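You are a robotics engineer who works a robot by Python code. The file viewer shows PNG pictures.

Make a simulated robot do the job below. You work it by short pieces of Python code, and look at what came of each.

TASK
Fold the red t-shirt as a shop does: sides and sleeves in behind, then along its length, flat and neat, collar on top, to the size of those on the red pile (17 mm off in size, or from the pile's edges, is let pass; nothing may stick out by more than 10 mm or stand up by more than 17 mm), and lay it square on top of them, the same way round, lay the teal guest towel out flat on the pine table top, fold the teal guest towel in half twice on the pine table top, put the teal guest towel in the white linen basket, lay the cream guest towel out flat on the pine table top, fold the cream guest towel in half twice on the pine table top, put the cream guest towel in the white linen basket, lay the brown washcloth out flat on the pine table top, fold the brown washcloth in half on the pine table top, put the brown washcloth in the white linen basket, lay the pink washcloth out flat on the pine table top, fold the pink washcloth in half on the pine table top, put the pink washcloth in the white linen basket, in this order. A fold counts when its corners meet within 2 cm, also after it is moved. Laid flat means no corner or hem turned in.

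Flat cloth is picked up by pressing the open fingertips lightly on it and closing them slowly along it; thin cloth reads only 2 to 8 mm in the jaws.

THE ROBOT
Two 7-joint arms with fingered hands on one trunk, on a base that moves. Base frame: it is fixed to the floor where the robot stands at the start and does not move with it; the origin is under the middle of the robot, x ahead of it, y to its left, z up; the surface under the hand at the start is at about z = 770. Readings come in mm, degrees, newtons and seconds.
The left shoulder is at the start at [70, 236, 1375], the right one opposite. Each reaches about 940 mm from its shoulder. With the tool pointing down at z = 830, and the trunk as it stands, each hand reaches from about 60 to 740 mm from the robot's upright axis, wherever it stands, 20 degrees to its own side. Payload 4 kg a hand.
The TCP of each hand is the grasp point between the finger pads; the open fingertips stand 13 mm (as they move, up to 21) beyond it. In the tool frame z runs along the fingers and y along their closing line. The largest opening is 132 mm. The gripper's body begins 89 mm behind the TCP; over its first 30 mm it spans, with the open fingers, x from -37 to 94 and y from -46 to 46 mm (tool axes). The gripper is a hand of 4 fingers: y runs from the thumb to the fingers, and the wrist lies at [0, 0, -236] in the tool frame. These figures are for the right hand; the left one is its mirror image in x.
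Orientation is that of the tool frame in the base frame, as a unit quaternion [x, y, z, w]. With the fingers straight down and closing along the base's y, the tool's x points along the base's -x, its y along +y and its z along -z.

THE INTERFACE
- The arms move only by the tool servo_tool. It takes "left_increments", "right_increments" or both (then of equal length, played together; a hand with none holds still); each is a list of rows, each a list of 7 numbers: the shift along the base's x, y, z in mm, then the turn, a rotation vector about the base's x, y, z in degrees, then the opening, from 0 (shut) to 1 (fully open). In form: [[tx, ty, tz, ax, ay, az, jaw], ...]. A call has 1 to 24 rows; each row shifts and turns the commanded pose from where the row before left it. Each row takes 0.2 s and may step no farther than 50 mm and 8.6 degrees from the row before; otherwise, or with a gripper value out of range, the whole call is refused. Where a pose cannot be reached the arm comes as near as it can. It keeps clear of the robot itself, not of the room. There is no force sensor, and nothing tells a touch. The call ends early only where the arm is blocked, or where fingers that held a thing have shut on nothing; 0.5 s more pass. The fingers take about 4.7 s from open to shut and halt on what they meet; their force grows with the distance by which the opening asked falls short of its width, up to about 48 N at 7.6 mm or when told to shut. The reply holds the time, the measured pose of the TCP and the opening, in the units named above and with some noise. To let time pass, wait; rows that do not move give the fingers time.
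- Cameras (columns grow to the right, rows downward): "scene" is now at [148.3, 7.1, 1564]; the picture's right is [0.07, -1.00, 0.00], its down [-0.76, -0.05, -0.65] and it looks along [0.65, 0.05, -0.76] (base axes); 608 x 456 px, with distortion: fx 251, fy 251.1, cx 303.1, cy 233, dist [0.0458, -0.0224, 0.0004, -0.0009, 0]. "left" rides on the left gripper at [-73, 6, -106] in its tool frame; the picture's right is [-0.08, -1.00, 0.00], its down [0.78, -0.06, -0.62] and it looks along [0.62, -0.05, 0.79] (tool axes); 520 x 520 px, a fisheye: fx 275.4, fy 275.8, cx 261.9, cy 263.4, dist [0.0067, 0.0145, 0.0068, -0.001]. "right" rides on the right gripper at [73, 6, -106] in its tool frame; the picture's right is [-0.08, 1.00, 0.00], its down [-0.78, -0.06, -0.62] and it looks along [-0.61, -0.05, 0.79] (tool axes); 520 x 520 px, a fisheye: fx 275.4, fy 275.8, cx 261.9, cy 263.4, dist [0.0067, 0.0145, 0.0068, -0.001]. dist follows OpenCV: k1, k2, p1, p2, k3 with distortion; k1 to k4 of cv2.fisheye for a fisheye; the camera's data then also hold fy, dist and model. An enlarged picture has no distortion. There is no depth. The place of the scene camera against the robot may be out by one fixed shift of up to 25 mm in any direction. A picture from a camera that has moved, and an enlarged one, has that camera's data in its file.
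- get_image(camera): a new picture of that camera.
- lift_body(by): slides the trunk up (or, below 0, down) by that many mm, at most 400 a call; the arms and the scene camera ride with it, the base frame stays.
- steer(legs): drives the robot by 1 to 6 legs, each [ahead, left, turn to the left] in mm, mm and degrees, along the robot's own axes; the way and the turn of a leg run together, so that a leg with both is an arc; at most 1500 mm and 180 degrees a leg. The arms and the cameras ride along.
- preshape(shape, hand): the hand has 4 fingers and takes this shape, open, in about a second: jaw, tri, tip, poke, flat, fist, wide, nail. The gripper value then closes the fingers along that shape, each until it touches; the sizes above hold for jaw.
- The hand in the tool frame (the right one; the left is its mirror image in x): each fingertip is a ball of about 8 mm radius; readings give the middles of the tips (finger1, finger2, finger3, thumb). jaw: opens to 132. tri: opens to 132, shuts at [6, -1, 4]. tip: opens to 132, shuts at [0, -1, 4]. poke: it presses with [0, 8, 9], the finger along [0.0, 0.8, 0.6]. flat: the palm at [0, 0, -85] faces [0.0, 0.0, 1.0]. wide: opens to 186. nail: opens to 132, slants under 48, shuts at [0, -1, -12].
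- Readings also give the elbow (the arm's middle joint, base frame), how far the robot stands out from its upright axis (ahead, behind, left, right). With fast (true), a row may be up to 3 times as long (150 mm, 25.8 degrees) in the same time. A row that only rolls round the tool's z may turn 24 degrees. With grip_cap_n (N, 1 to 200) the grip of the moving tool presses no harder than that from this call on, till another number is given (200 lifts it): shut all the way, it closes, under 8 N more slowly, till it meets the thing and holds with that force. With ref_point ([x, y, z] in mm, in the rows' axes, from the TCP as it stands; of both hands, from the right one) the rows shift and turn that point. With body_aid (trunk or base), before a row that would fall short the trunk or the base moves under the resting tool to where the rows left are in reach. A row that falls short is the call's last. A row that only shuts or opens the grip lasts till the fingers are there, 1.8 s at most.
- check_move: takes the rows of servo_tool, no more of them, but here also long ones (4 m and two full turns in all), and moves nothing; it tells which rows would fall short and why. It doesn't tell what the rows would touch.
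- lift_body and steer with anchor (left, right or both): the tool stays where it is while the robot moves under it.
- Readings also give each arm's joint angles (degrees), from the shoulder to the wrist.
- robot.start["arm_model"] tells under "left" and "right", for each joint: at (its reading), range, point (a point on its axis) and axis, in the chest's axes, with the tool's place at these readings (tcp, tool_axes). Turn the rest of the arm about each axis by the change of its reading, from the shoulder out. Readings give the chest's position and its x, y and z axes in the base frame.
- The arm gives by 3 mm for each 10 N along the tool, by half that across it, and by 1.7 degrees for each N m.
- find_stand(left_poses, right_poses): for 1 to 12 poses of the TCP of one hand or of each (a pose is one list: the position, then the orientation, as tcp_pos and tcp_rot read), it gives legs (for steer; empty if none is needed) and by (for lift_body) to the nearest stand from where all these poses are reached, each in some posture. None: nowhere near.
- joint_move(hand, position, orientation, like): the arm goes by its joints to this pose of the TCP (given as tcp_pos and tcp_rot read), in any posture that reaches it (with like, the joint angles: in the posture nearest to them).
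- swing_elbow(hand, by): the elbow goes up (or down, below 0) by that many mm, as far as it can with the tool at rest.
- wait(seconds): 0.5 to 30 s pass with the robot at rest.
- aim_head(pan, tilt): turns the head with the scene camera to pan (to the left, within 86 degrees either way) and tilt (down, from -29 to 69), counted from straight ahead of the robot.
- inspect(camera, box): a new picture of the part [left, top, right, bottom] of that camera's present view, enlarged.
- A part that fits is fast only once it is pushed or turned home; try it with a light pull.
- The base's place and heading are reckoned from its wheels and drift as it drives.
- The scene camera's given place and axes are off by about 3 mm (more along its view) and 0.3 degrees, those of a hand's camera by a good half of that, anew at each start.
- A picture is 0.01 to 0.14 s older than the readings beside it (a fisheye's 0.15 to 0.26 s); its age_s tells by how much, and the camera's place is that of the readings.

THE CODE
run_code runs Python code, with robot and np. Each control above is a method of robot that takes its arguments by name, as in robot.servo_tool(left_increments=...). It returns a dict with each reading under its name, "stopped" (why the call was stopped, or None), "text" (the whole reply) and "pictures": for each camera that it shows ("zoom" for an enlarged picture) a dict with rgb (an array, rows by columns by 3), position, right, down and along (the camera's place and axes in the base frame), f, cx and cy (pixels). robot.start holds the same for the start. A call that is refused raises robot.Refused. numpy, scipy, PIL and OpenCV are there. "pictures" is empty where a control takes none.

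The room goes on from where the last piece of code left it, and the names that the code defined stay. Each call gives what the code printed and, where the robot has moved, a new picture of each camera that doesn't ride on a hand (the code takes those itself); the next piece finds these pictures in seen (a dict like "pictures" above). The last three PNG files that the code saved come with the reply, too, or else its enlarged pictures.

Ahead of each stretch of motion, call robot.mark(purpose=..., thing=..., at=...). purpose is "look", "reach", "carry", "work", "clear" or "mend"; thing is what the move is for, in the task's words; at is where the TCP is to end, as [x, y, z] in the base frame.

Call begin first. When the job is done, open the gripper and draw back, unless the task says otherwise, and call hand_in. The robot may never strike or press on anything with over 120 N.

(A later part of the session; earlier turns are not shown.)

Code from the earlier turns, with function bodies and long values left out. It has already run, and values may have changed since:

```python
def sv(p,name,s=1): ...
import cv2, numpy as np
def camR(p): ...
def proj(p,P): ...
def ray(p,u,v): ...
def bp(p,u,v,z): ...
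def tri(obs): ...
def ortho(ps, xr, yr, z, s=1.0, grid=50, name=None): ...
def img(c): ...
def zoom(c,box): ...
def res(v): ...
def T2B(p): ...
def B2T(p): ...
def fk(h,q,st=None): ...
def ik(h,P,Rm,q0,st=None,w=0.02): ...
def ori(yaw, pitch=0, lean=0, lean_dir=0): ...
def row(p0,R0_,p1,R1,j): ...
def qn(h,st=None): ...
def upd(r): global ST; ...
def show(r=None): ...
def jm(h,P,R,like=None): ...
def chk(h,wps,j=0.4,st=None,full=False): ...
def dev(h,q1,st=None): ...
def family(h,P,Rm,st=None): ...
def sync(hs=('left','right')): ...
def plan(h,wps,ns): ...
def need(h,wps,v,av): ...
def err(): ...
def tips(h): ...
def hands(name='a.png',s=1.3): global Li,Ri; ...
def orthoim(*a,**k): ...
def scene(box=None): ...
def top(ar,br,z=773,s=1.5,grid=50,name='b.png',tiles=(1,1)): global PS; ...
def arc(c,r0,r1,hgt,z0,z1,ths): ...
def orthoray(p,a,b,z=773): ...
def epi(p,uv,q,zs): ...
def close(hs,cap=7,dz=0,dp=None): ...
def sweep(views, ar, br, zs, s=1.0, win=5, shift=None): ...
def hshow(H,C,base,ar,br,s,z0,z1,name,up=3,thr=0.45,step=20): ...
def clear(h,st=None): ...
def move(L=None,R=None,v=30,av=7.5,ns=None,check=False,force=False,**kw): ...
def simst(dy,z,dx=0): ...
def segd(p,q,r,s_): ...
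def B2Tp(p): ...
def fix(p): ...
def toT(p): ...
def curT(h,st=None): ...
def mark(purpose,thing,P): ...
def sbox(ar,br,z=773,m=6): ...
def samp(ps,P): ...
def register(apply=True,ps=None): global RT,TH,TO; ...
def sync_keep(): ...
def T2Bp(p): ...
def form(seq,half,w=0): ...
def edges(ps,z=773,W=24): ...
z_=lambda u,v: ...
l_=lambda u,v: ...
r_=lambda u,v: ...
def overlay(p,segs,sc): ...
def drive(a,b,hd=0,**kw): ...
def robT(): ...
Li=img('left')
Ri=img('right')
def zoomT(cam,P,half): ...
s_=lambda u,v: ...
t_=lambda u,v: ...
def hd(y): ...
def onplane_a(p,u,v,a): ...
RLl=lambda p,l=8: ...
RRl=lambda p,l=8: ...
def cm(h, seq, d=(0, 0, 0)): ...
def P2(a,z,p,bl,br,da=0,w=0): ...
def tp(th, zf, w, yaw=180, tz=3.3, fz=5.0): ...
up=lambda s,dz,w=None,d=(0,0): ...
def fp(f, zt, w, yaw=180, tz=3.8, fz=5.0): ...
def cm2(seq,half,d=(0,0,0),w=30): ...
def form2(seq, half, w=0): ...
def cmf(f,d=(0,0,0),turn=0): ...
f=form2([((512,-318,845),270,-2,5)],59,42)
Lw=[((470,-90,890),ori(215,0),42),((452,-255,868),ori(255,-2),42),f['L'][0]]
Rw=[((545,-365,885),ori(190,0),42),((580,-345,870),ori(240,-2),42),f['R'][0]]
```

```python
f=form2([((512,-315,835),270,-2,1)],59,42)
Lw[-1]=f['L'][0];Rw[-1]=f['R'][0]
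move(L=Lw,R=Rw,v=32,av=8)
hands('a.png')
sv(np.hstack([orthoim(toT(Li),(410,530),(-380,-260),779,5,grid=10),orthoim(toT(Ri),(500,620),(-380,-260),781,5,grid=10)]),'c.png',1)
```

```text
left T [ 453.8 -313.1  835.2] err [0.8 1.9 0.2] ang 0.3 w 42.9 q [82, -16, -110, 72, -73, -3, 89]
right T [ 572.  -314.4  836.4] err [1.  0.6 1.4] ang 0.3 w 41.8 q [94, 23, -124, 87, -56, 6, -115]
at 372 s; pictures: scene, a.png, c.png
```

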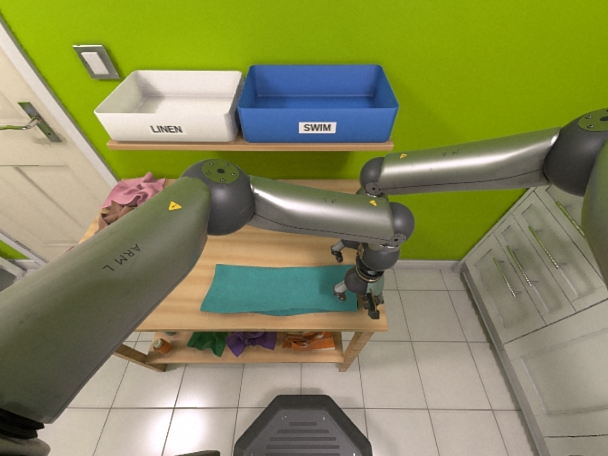

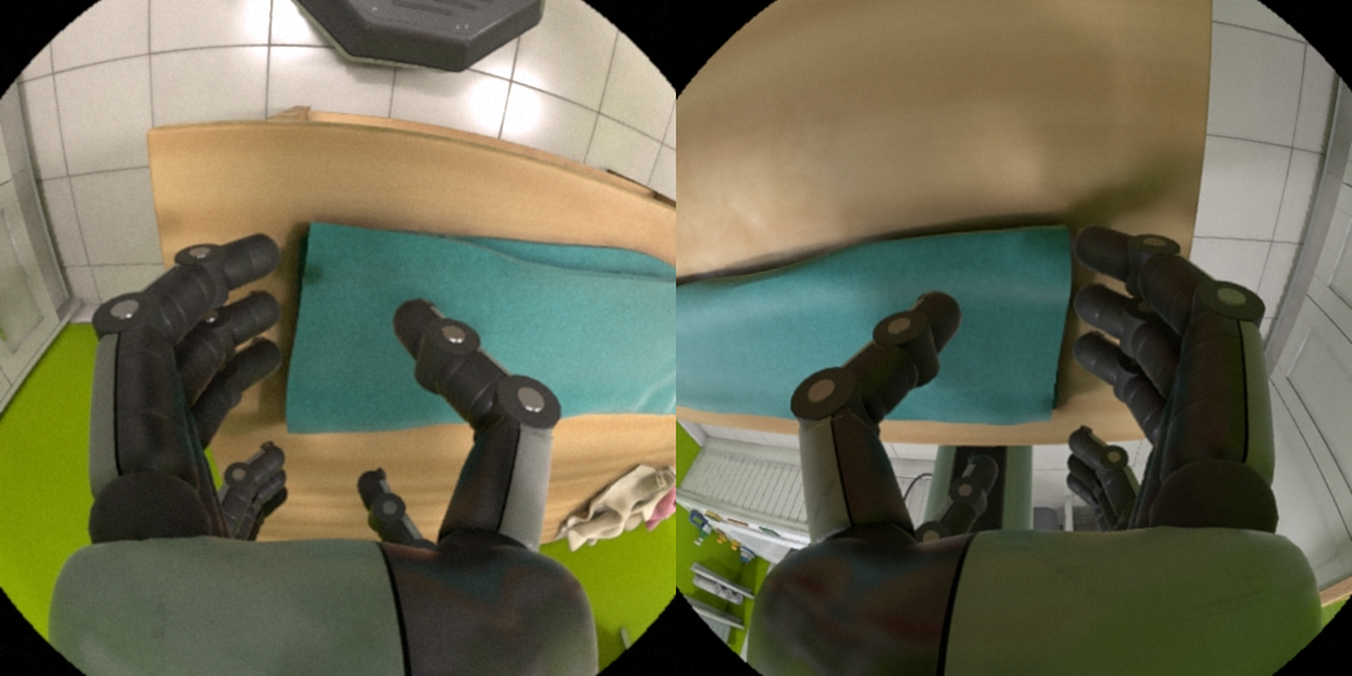

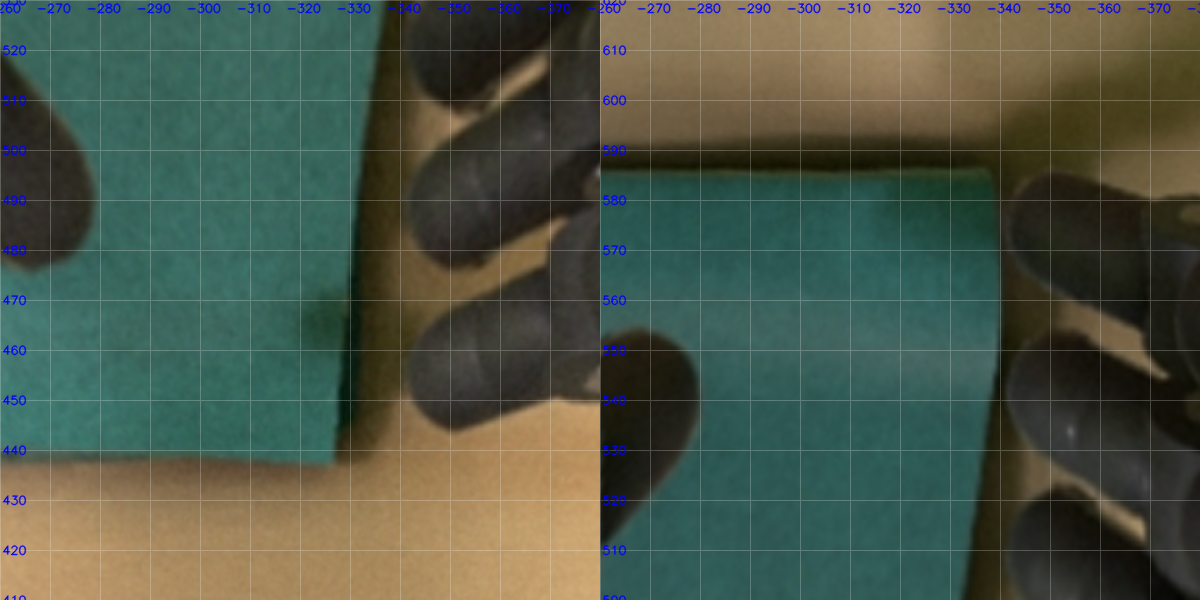

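```python
pL=fp((455.5,-340.5,781),783.5,42,270);pR=fp((571.5,-347.5,778.5),781.5,42,270)
print(pL[0],pR[0])
move(L=[up(pL,14),pL],R=[up(pR,14),pR],v=[16,7])
print(tips('left'),tips('right'))
hands('b.png')
close(['left','right'])
hands('a.png')
```

```text
[ 455.5 -311.6  786.6] [ 571.5 -318.7  784.4]
left T [ 455.7 -309.8  789.5] err [0.2 1.8 2.9] ang 0.4 w 43.7 q [77, -17, -114, 66, -69, -4, 85]
right T [ 572.  -317.8  786.9] err [0.5 0.8 2.5] ang 0.3 w 41.8 q [88, 22, -126, 83, -51, 3, -117]
[[ 431.9 -338.6  783.8]
 [ 456.1 -338.8  783.1]
 [ 478.6 -338.8  783.4]
 [ 456.3 -278.6  787.4]] [[ 594.5 -346.8  781.1]
 [ 571.8 -347.1  780.6]
 [ 548.9 -346.4  780.9]
 [ 571.6 -286.2  783.9]]
left T [ 456.  -309.9  788.4] err [0.5 1.7 1.8] ang 0.4 w 22.9 q [77, -17, -114, 66, -68, -4, 85]
right T [ 571.8 -318.2  786. ] err [0.3 0.4 1.6] ang 0.3 w 17.4 q [88, 21, -126, 83, -51, 3, -117]
left w 15.5 [[-23.5, 11.7, 4.0], [-0.4, 15.2, 5.0], [23.0, 14.0, 5.2], [-0.2, -12.6, 2.6]]
right w 15.2 [[23.0, 11.7, 3.9], [0.2, 14.3, 4.1], [-23.0, 12.8, 4.1], [0.4, -12.0, 3.0]]
at 379 s; pictures: scene, b.png, a.png
```

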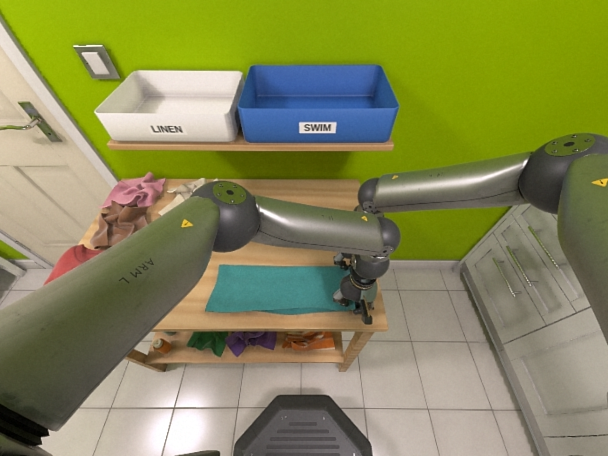

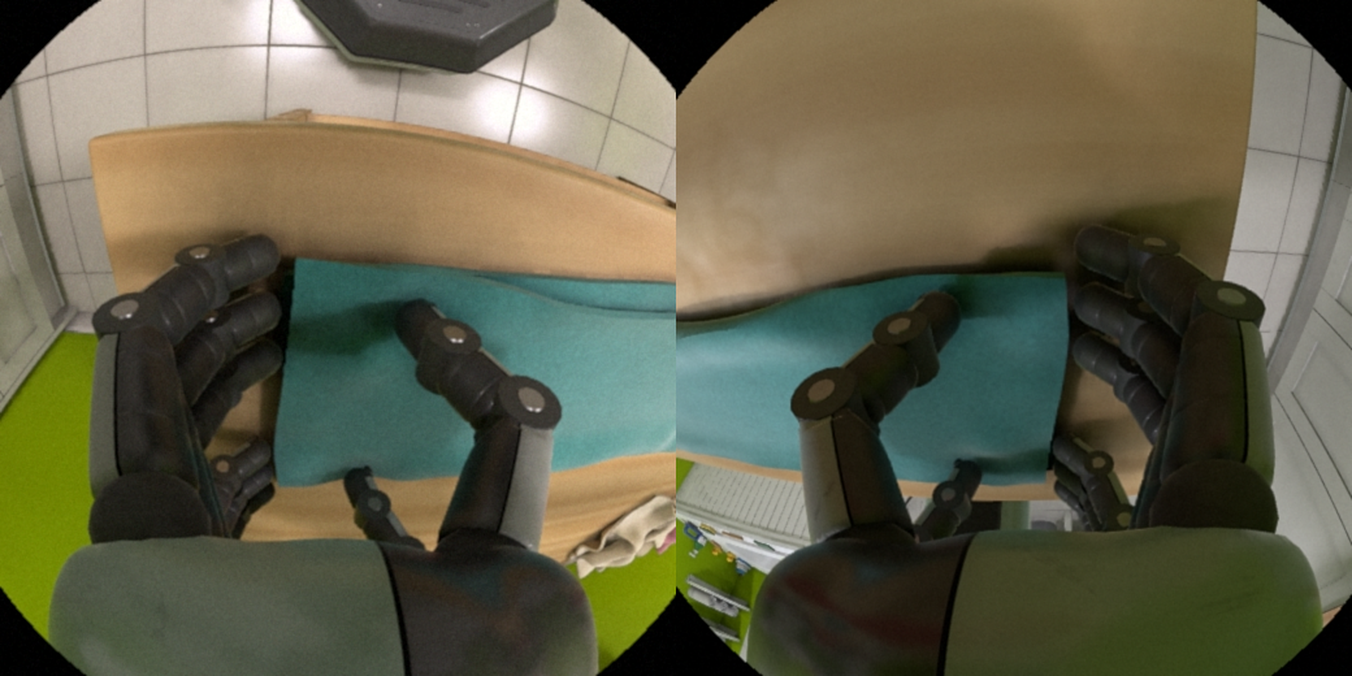

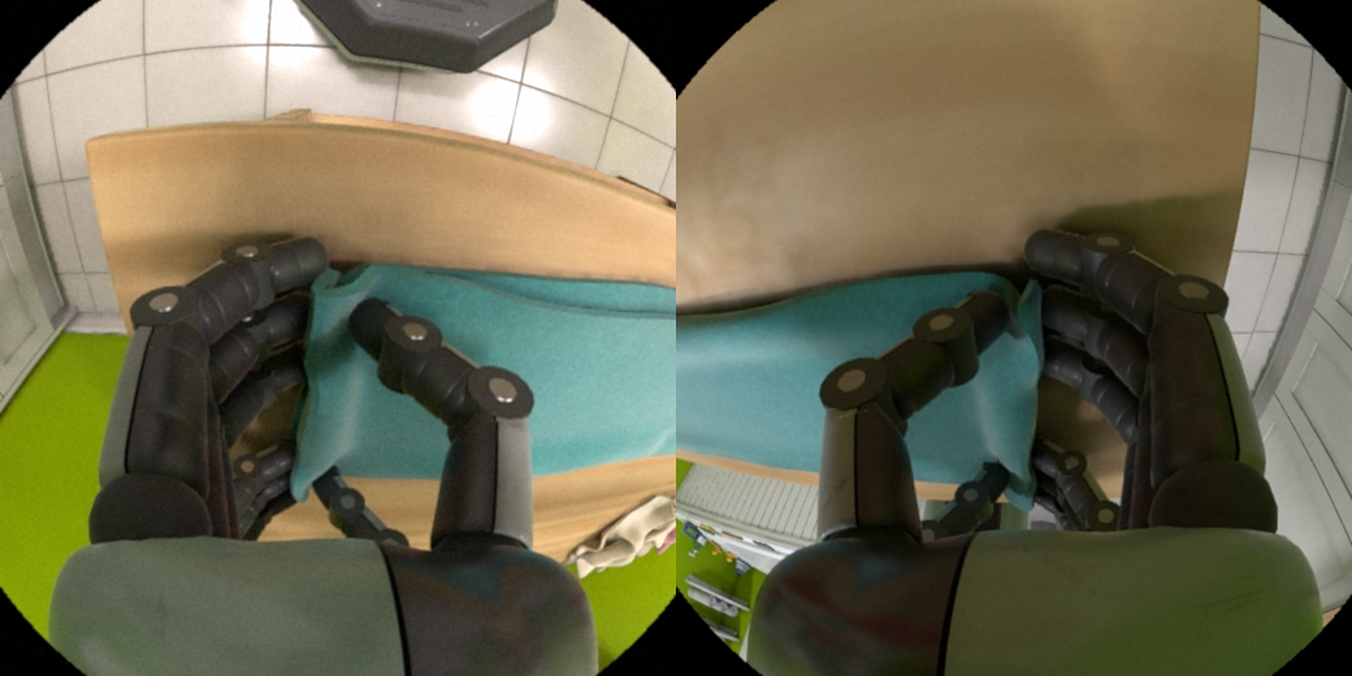

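```python
zl=toT(zoom('left',[200,160,330,290]));zr=toT(zoom('right',[200,160,330,290])); sv(np.hstack([zl['rgb'],zr['rgb']]),'a.png',1.4)
zl2=toT(zoom('left',[200,310,300,410]));zr2=toT(zoom('right',[210,310,310,410])); sv(np.hstack([zl2['rgb'],zr2['rgb']]),'b.png',1.4)
```

```text
at 379 s; pictures: a.png, b.png
```

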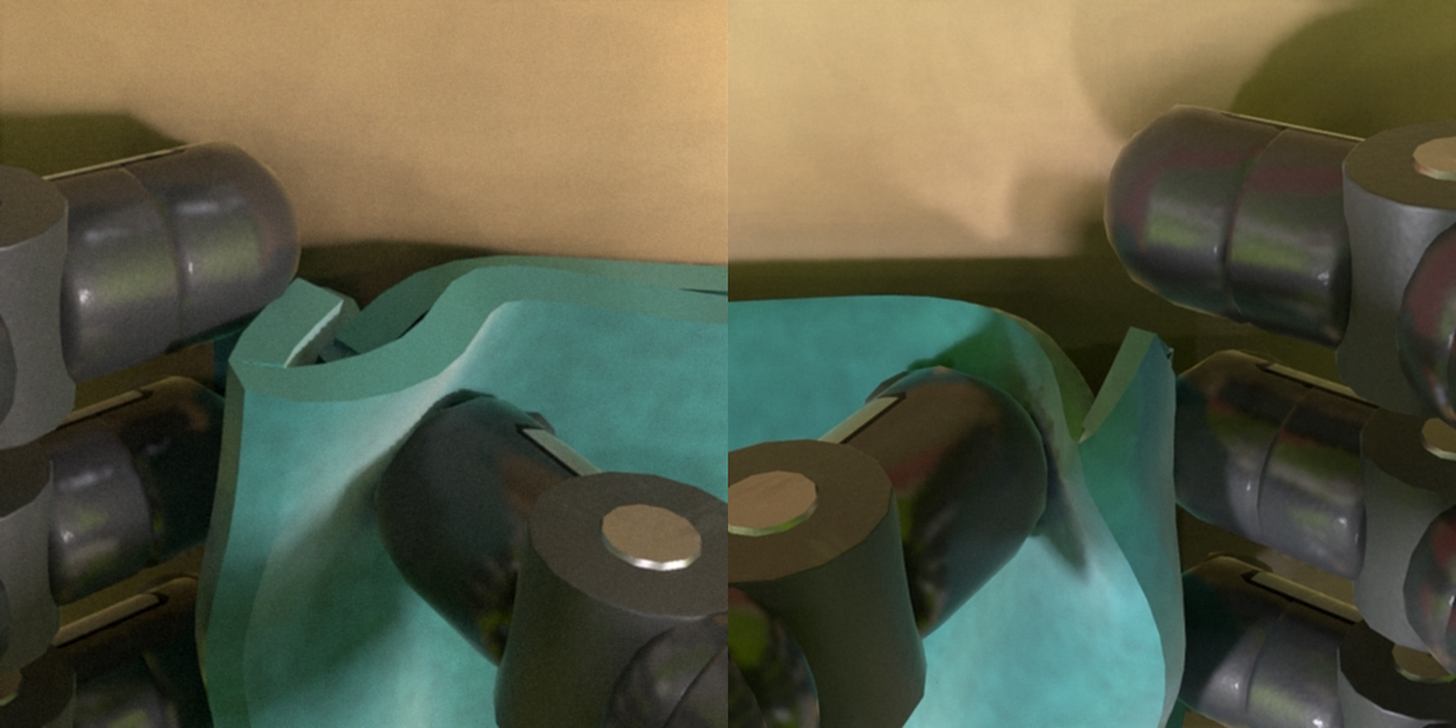

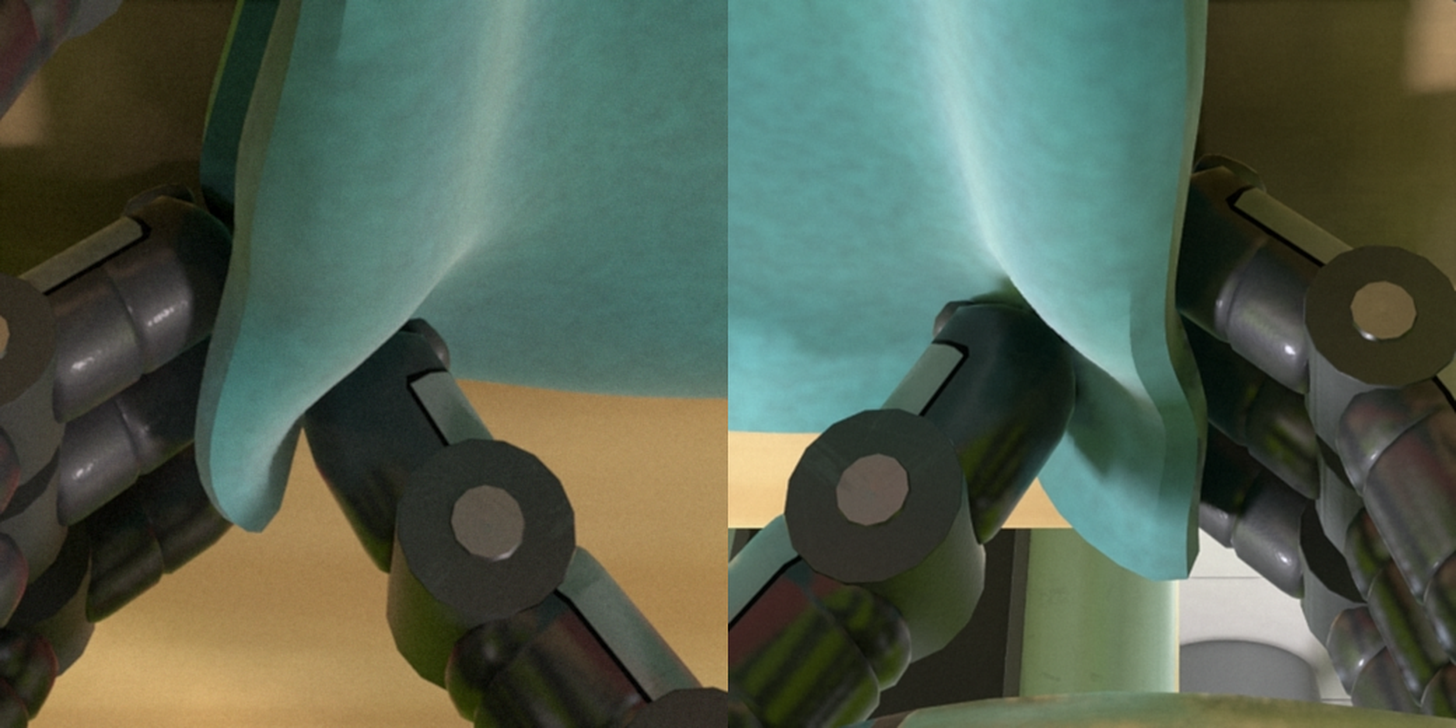

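```python
mark('work','teal guest towel',(455,0,810))
def F2(b,z,p,sp,db=-6,a=513.5,w=0):
    f=form2([((a,b,z),270,p,sp)],58,w);l=f['L'][0];r=f['R'][0]
    return l,(r[0]+[0,db,0],r[1],w)
def mv2(seq,**k): return move(L=[s[0] for s in seq],R=[s[1] for s in seq],**k)
mv2([F2(-311,805,0,2),F2(-313,850,4,5),F2(-316,900,8,7)],v=[8,16,18])
hands('a.png')
top((370,680),(-420,180),z=780,s=1.9,grid=50,tiles=(1,2));
```

```text
left T [ 455.6 -314.2  900.2] err [0.1 1.8 0.2] ang 0.3 w 14.8 q [88, -6, -103, 92, -70, -11, 97]
right T [ 571.6 -321.3  902. ] err [0.1 0.7 2. ] ang 0.1 w 14.4 q [100, 15, -124, 82, -70, 17, -114]
at 381 s; pictures: scene, a.png, b.png
```

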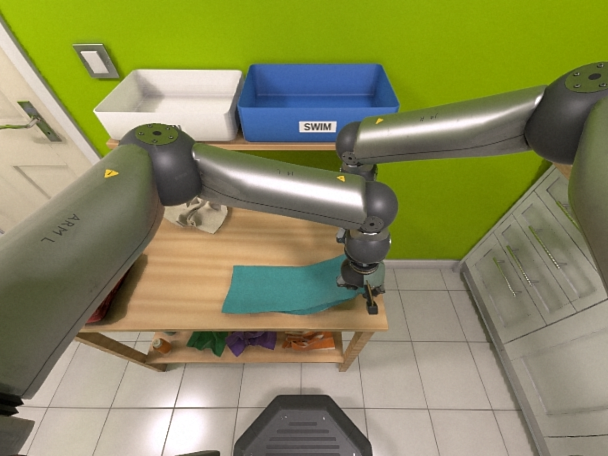

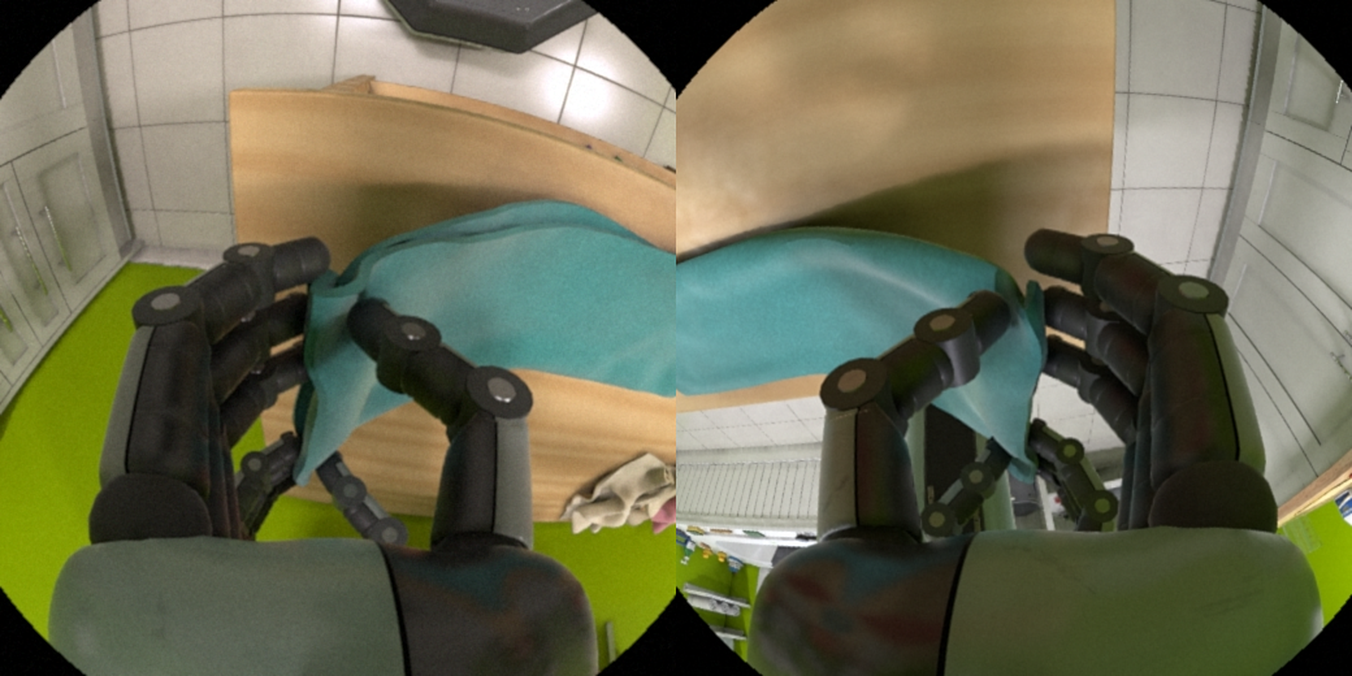

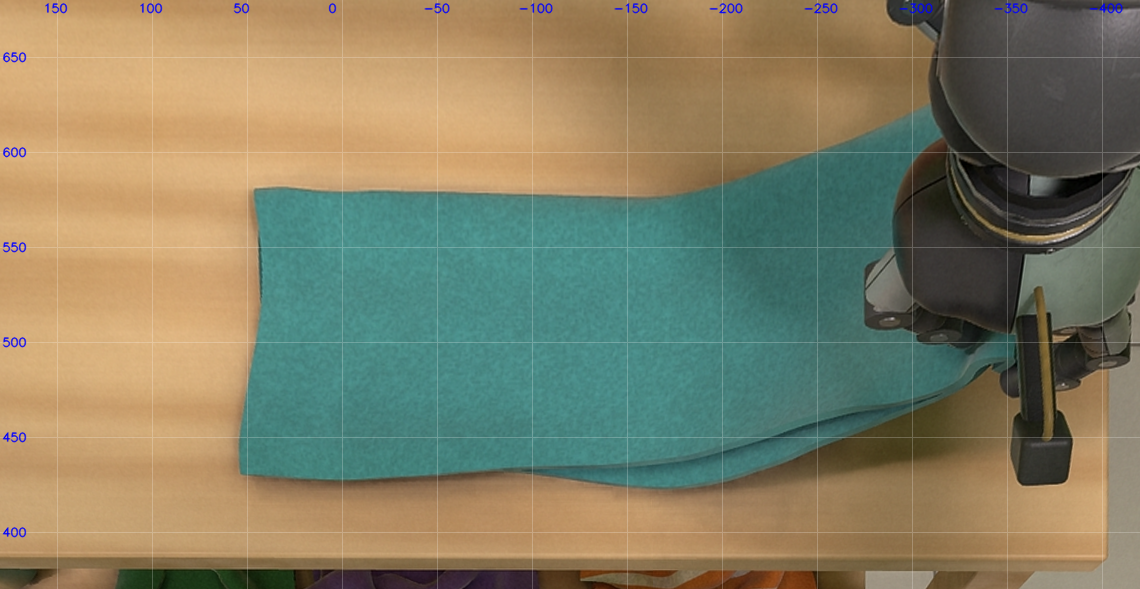

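```python
drive(24,102,0)
v=register(True)
err()
hands('a.png')
top((370,680),(-300,180),z=780,s=2.2,grid=50,tiles=(1,2));
```

```text
leg [ -2.9 266.3   0.1] stopped None now [23.  97.3  0.5]
edges {'R': 49, 'L': 13, 'F': 17} da,db,mrad,dw [ 4.7  6.7 -3.   1.1] mad 0.25
left T [451.  -54.1 900.9] err [0. 0. 0.] ang 0.0 w 14.8 q [88, -6, -103, 92, -70, -11, 97]
right T [566.7 -59.4 901.9] err [0. 0. 0.] ang 0.0 w 14.4 q [100, 15, -124, 82, -70, 17, -114]
at 383 s; pictures: scene, a.png, b.png
```

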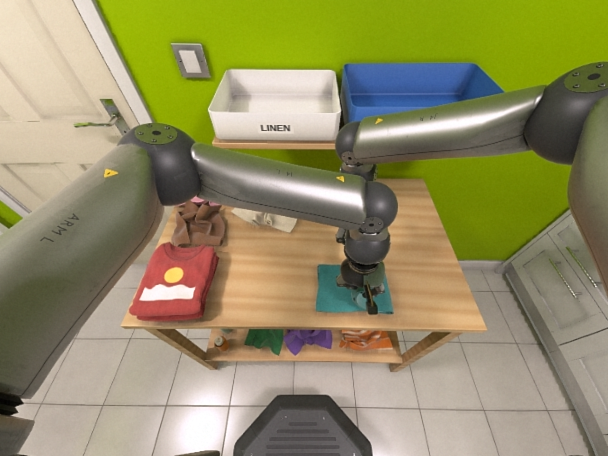

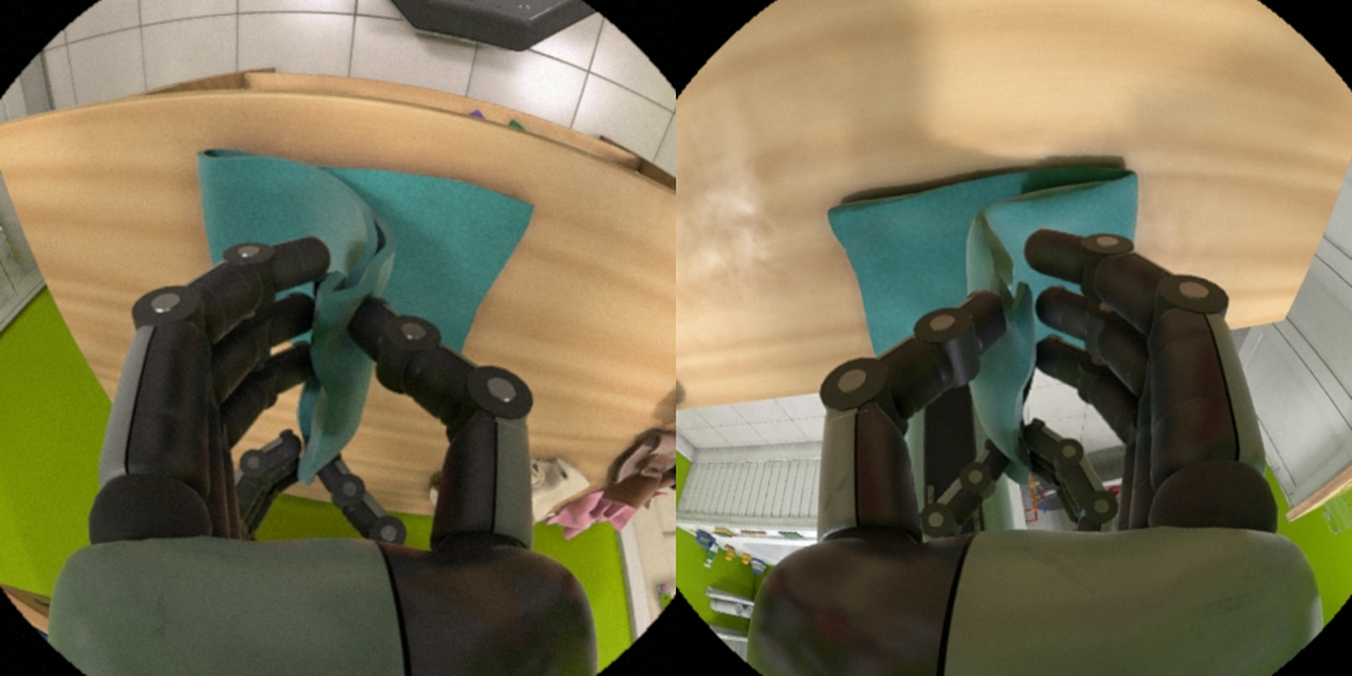

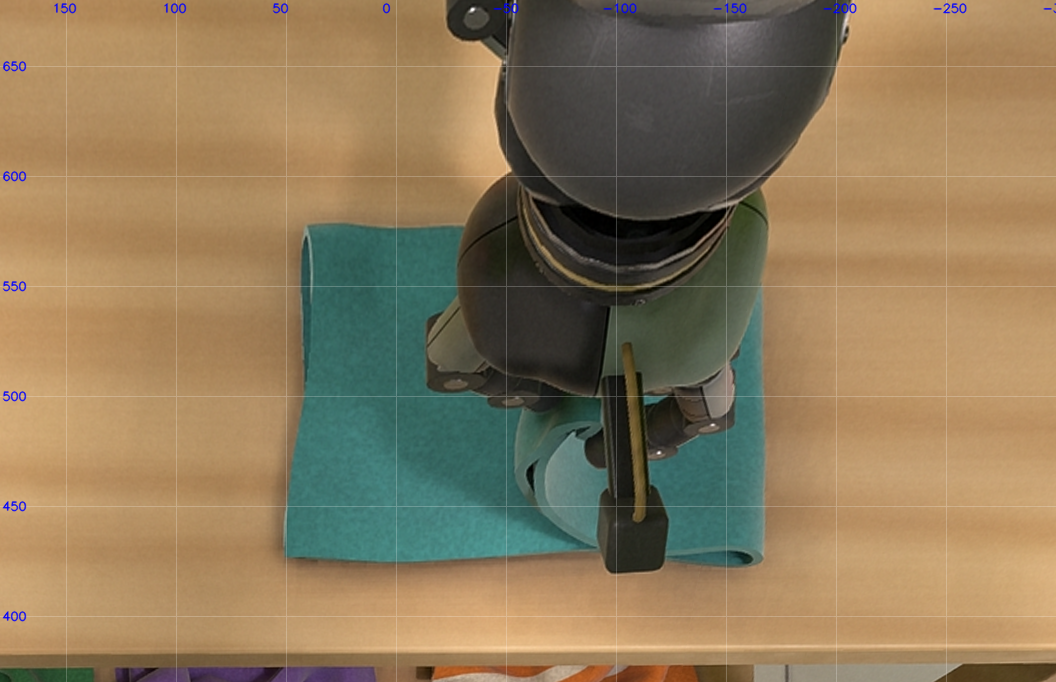

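```python
sv(np.hstack([orthoim(toT(Li),(400,600),(-200,80),783,2.5,grid=20),orthoim(toT(Ri),(420,620),(-200,80),783,2.5,grid=20)]),'c.png',1)
zl=toT(zoom('left',[140,70,430,220]));sv(zl,'a.png',1.6)
```

```text
at 383 s; pictures: c.png, a.png
```

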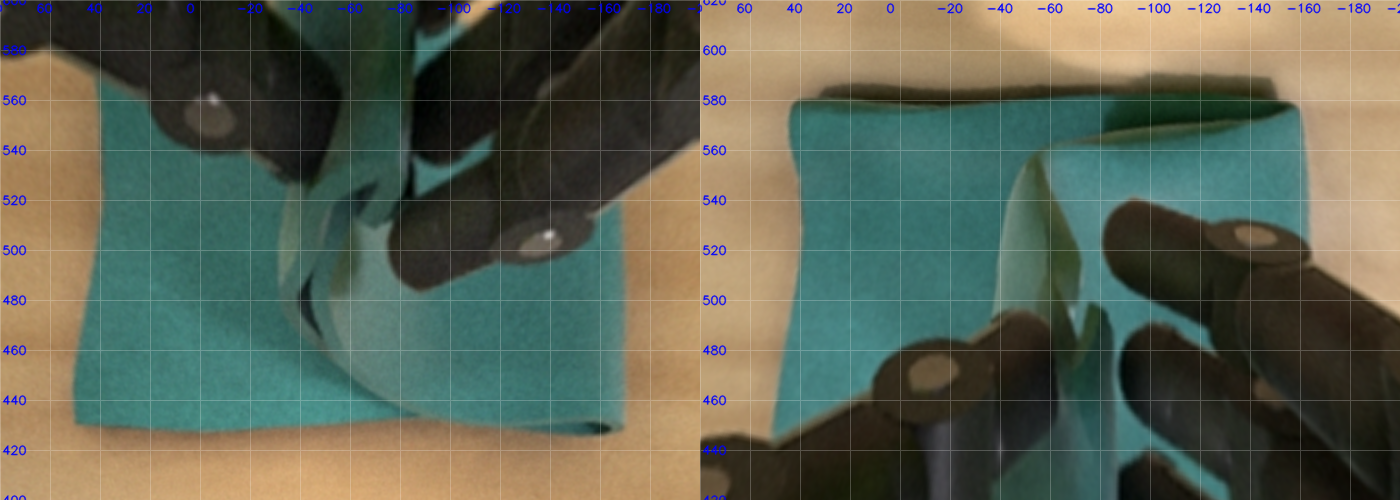

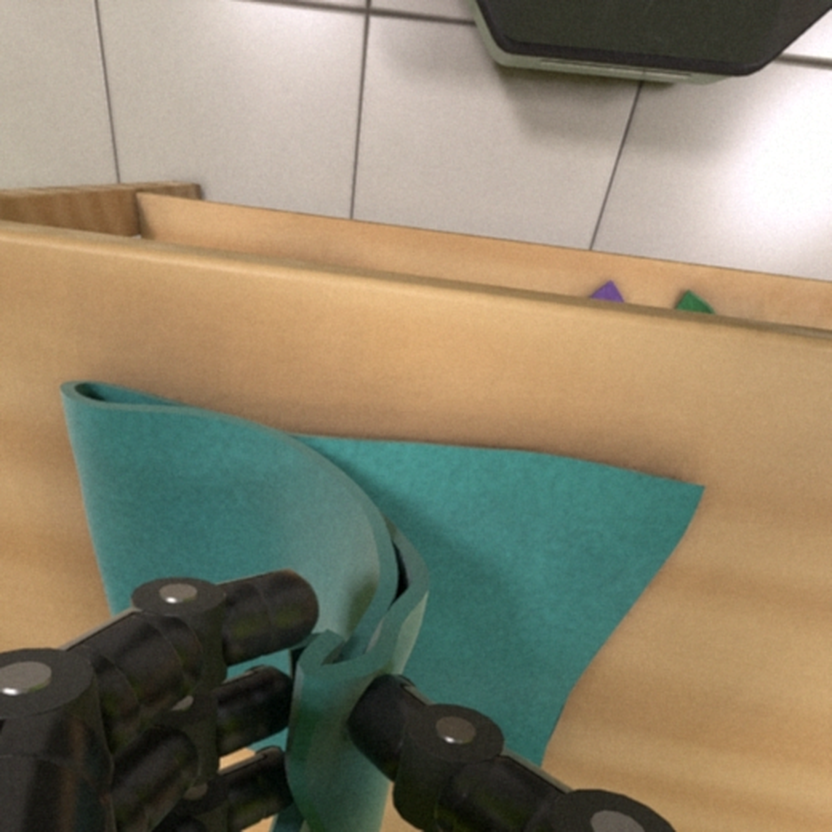

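```python
def G2(bl,br,z,p,sp,al=448.5,ar=566,w=0,dz=5):
    f=form2([((500,0,z),270,p,sp)],58,w);l=f['L'][0];r=f['R'][0]
    return (np.array([al,bl,z]),l[1],w),(np.array([ar,br,z+dz]),r[1],w)
seq=[G2(-25,-35,870,15,7,450,566,dz=2),G2(0,-14,835,22,5),G2(11,-3,810,25,3)]
print(cmf(dict(L=[s[0] for s in seq+[G2(35,21,825,25,3)]],R=[s[1] for s in seq+[G2(35,21,825,25,3)]])))
mv2(seq,v=[16,14,9])
hands('a.png')
sv(np.hstack([orthoim(toT(Li),(400,600),(-200,80),790,2.5,grid=20),orthoim(toT(Ri),(420,620),(-200,80),792,2.5,grid=20)]),'c.png',1)
top((370,680),(-300,180),z=788,s=2.2,grid=50,tiles=(1,2));
```

```text
ok
left T [449.1  11.5 810.8] err [0.6 0.5 0.8] ang 0.3 w 10.0 q [75, 18, -110, 101, -42, -16, 74]
right T [566.   -2.7 815.3] err [0.  0.3 0.3] ang 0.2 w 11.8 q [87, -11, -134, 57, -76, 15, -110]
at 386 s; pictures: scene, a.png, c.png, b.png
```

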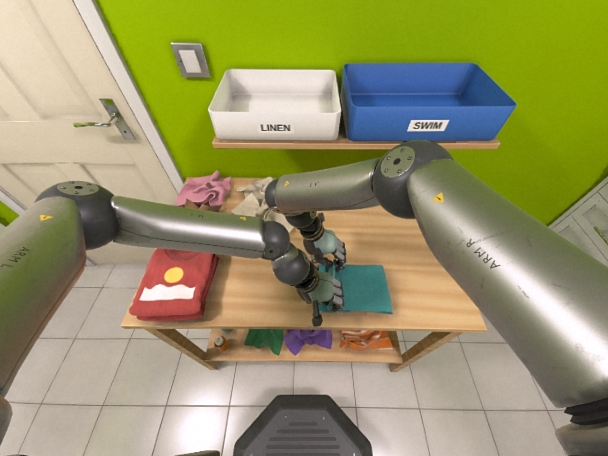

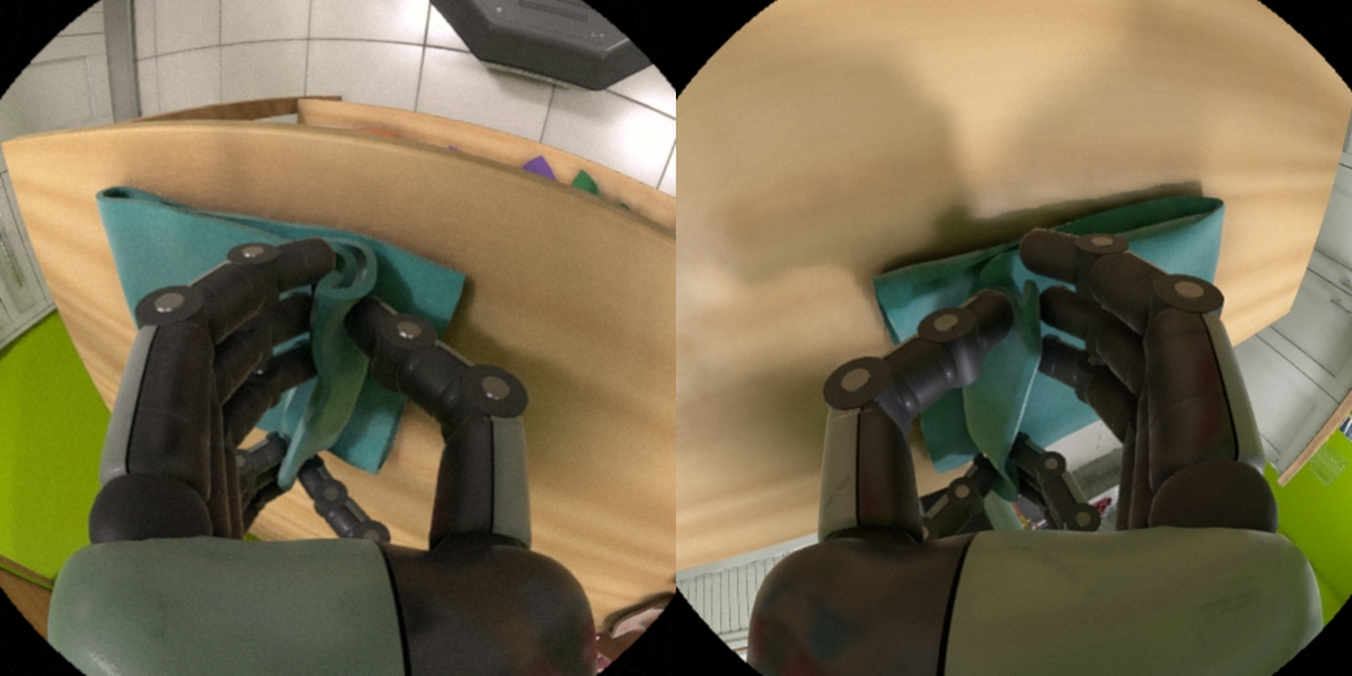

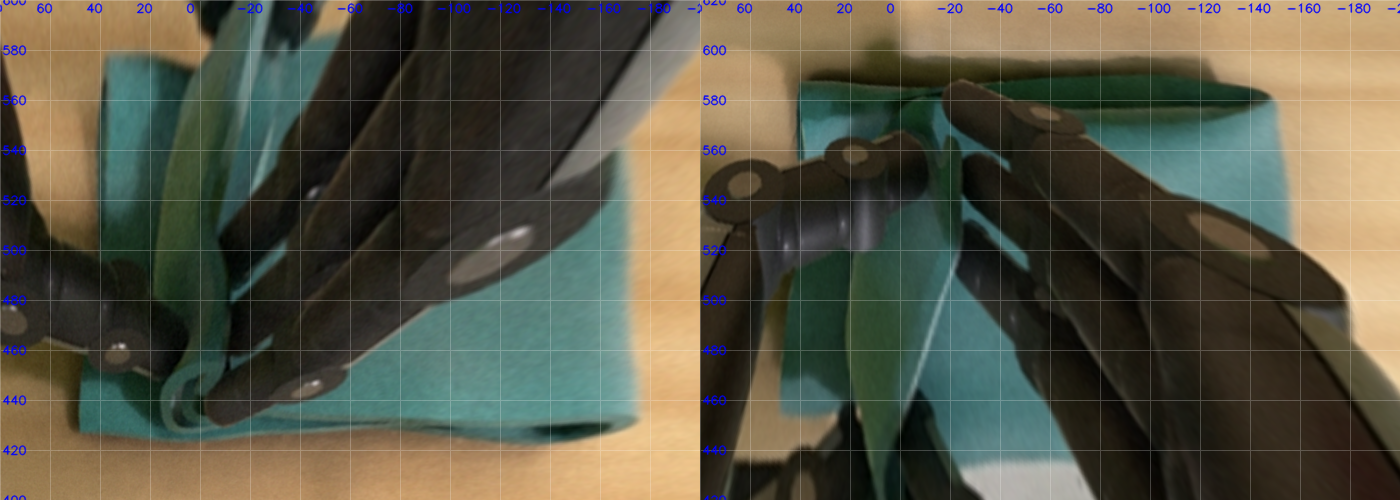

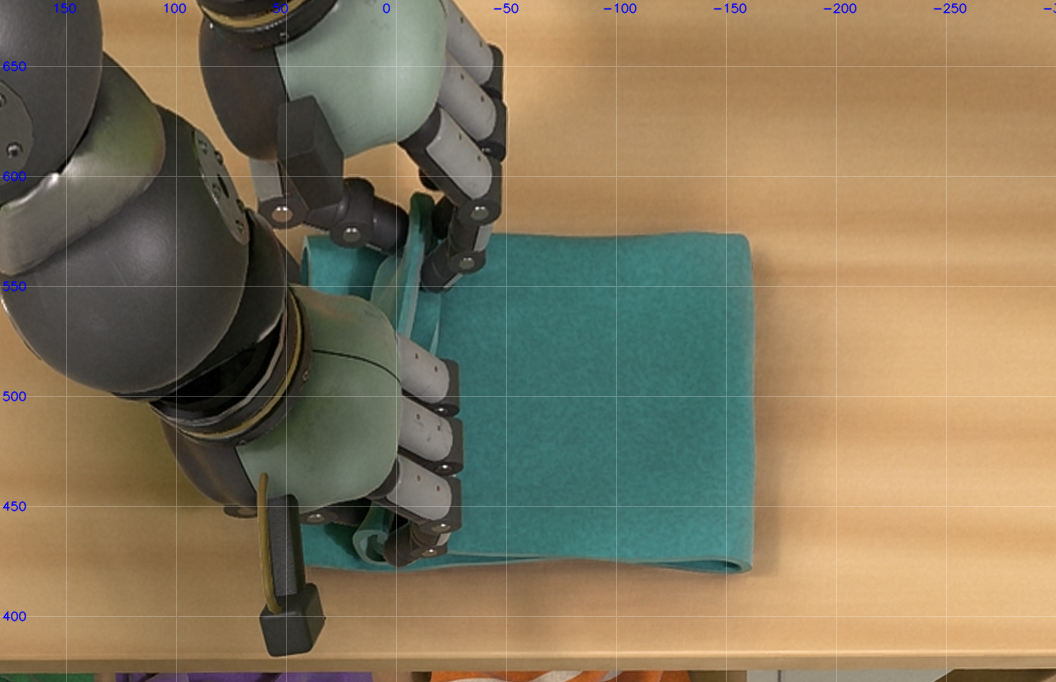

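```python
mark('clear','teal guest towel',(450,50,830))
seq=[G2(14,0,814,25,3,w=24),G2(24,10,819,25,3,w=44),G2(36,22,822,24,3,w=50)]
mv2(seq,ns=[3,4,2])
hands('a.png')
sv(np.hstack([orthoim(toT(Li),(400,600),(-100,120),790,3,grid=20),orthoim(toT(Ri),(420,620),(-100,120),792,3,grid=20)]),'c.png',1)
top((370,680),(-300,180),z=788,s=2.2,grid=50,tiles=(1,2));
```

```text
left T [448.1  35.7 822.3] err [-0.4 -0.3  0.3] ang 0.2 w 50.0 q [77, 22, -109, 104, -44, -16, 74]
right T [566.2  21.4 826.7] err [ 0.2 -0.6 -0.3] ang 0.2 w 48.5 q [87, -14, -133, 54, -77, 17, -110]
at 389 s; pictures: scene, a.png, c.png, b.png
```

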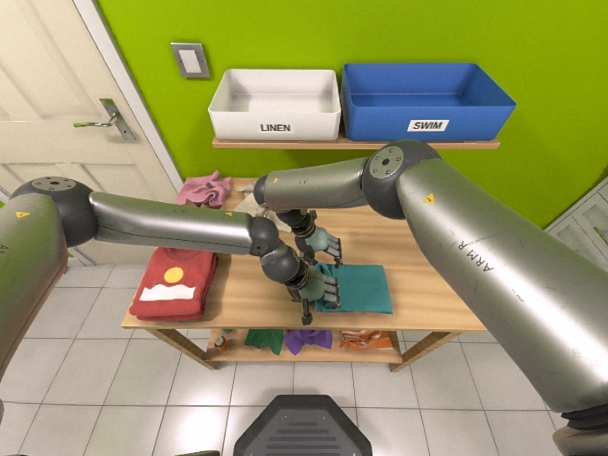

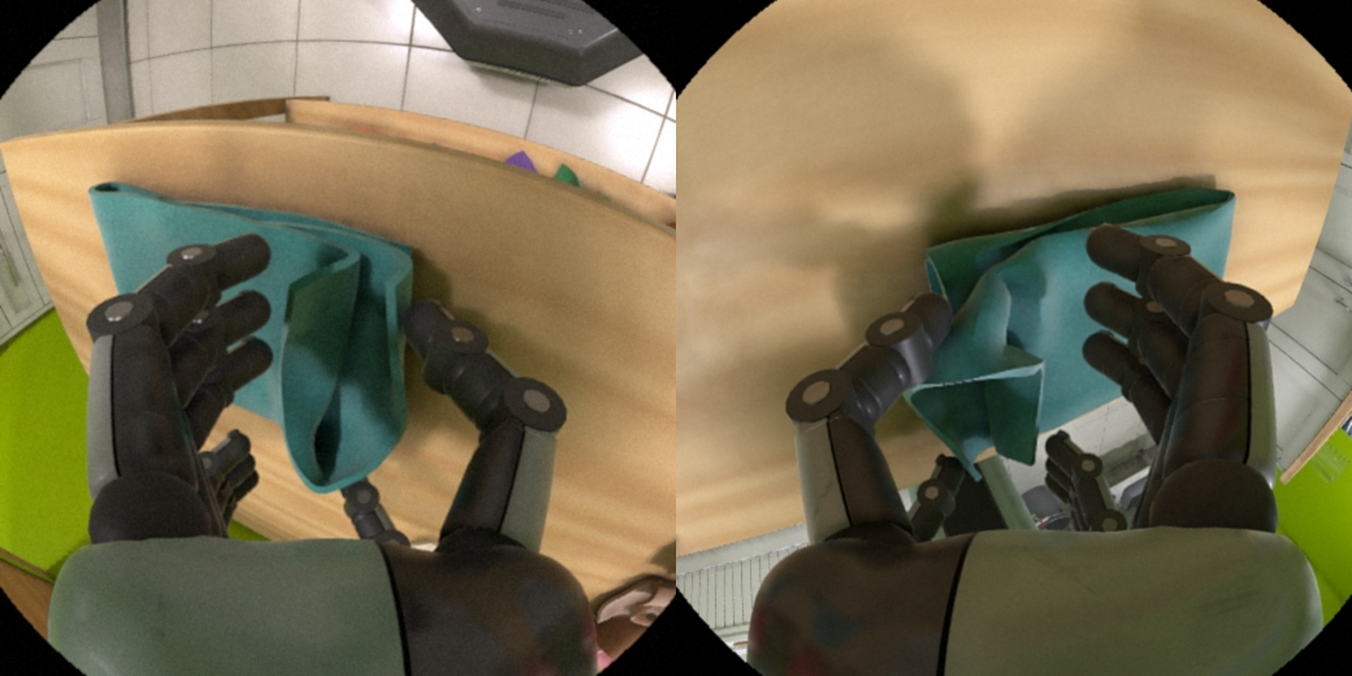

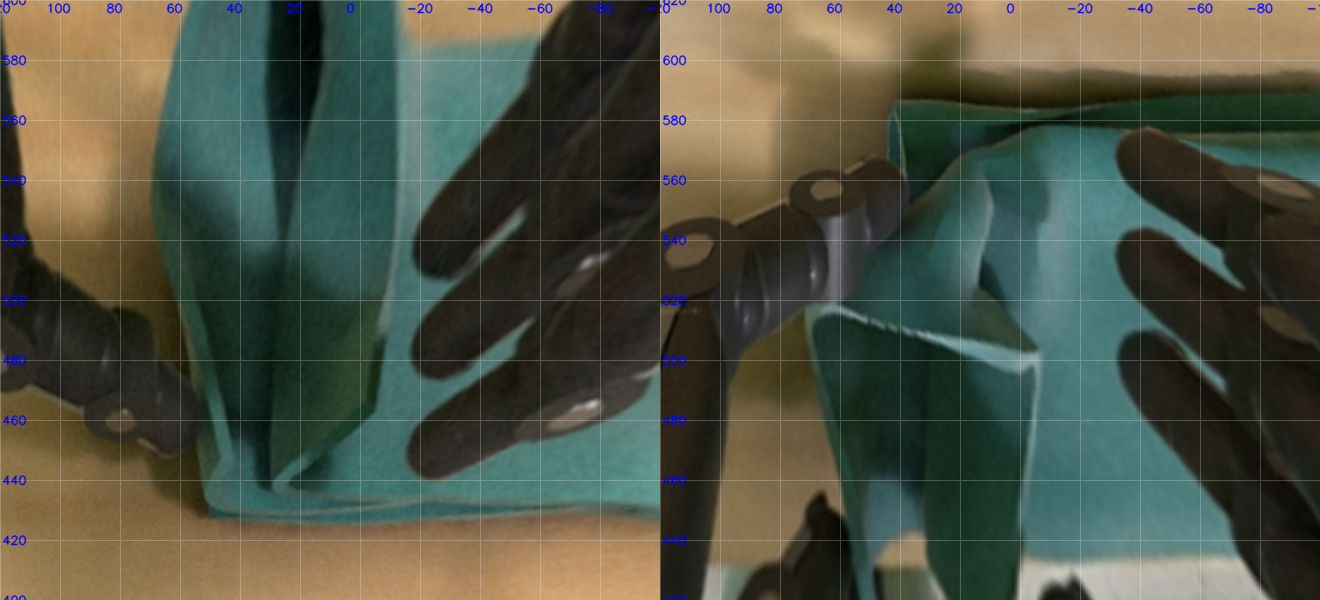

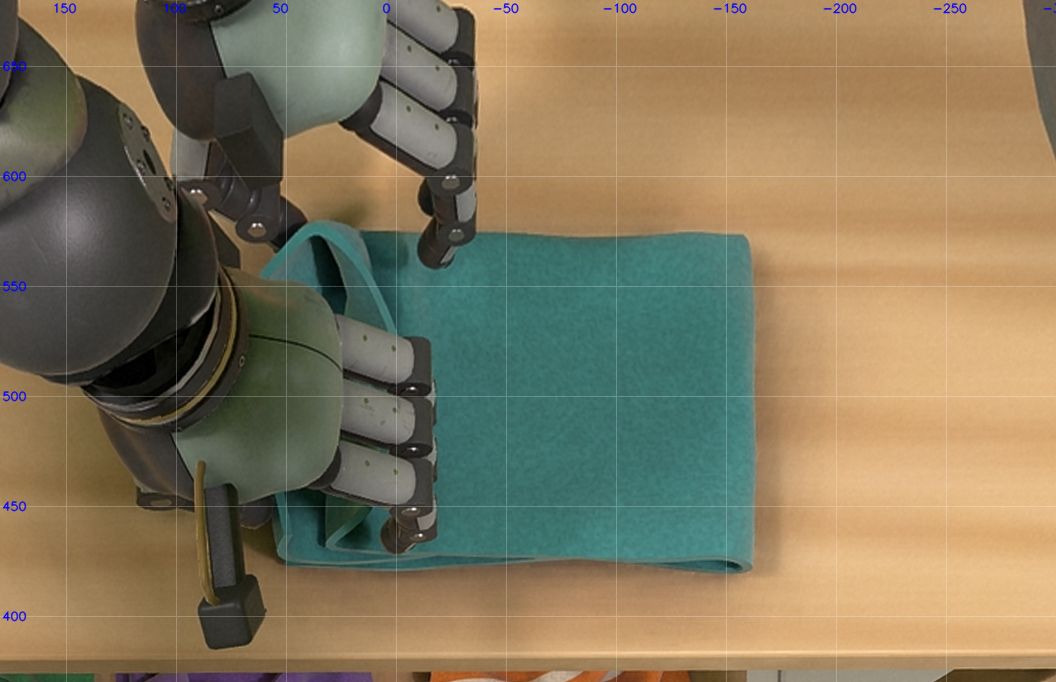

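```python
L3,R3=toT(Li),toT(Ri);S=PS[0]
print('far top',tri([(L3,325/1.3,488/1.3),orthoray(S,577,34,788)]))
print('L1b corner',tri([(L3,291/1.3,286/1.3),(R3,(1033-676)/1.3,464/1.3)]))
print('L2b corner',tri([(L3,392/1.3,281/1.3),(R3,(977-676)/1.3,478/1.3)]))
zl=toT(zoom('left',[190,150,350,390]));zr=toT(zoom('right',[160,150,320,390])); sv(np.hstack([zl['rgb'],zr['rgb']]),'a.png',1.4)
print(tips('left'),tips('right'))
```

```text
far top (array([547.8,  40. , 837.6]), array([2.5, 2.5]))
L1b corner (array([443.1,  14. , 817.6]), array([1.1, 1.1]))
L2b corner (array([435.3,  49.6, 806.6]), array([0.9, 0.9]))
[[425.2   4.1 829.7]
 [449.    3.3 830.7]
 [471.1   5.  833.2]
 [448.   65.5 805.8]] [[589.  -11.8 833.4]
 [566.1 -10.9 834.3]
 [542.2  -9.5 836.5]
 [566.   50.7 808.5]]
at 389 s; pictures: a.png
```

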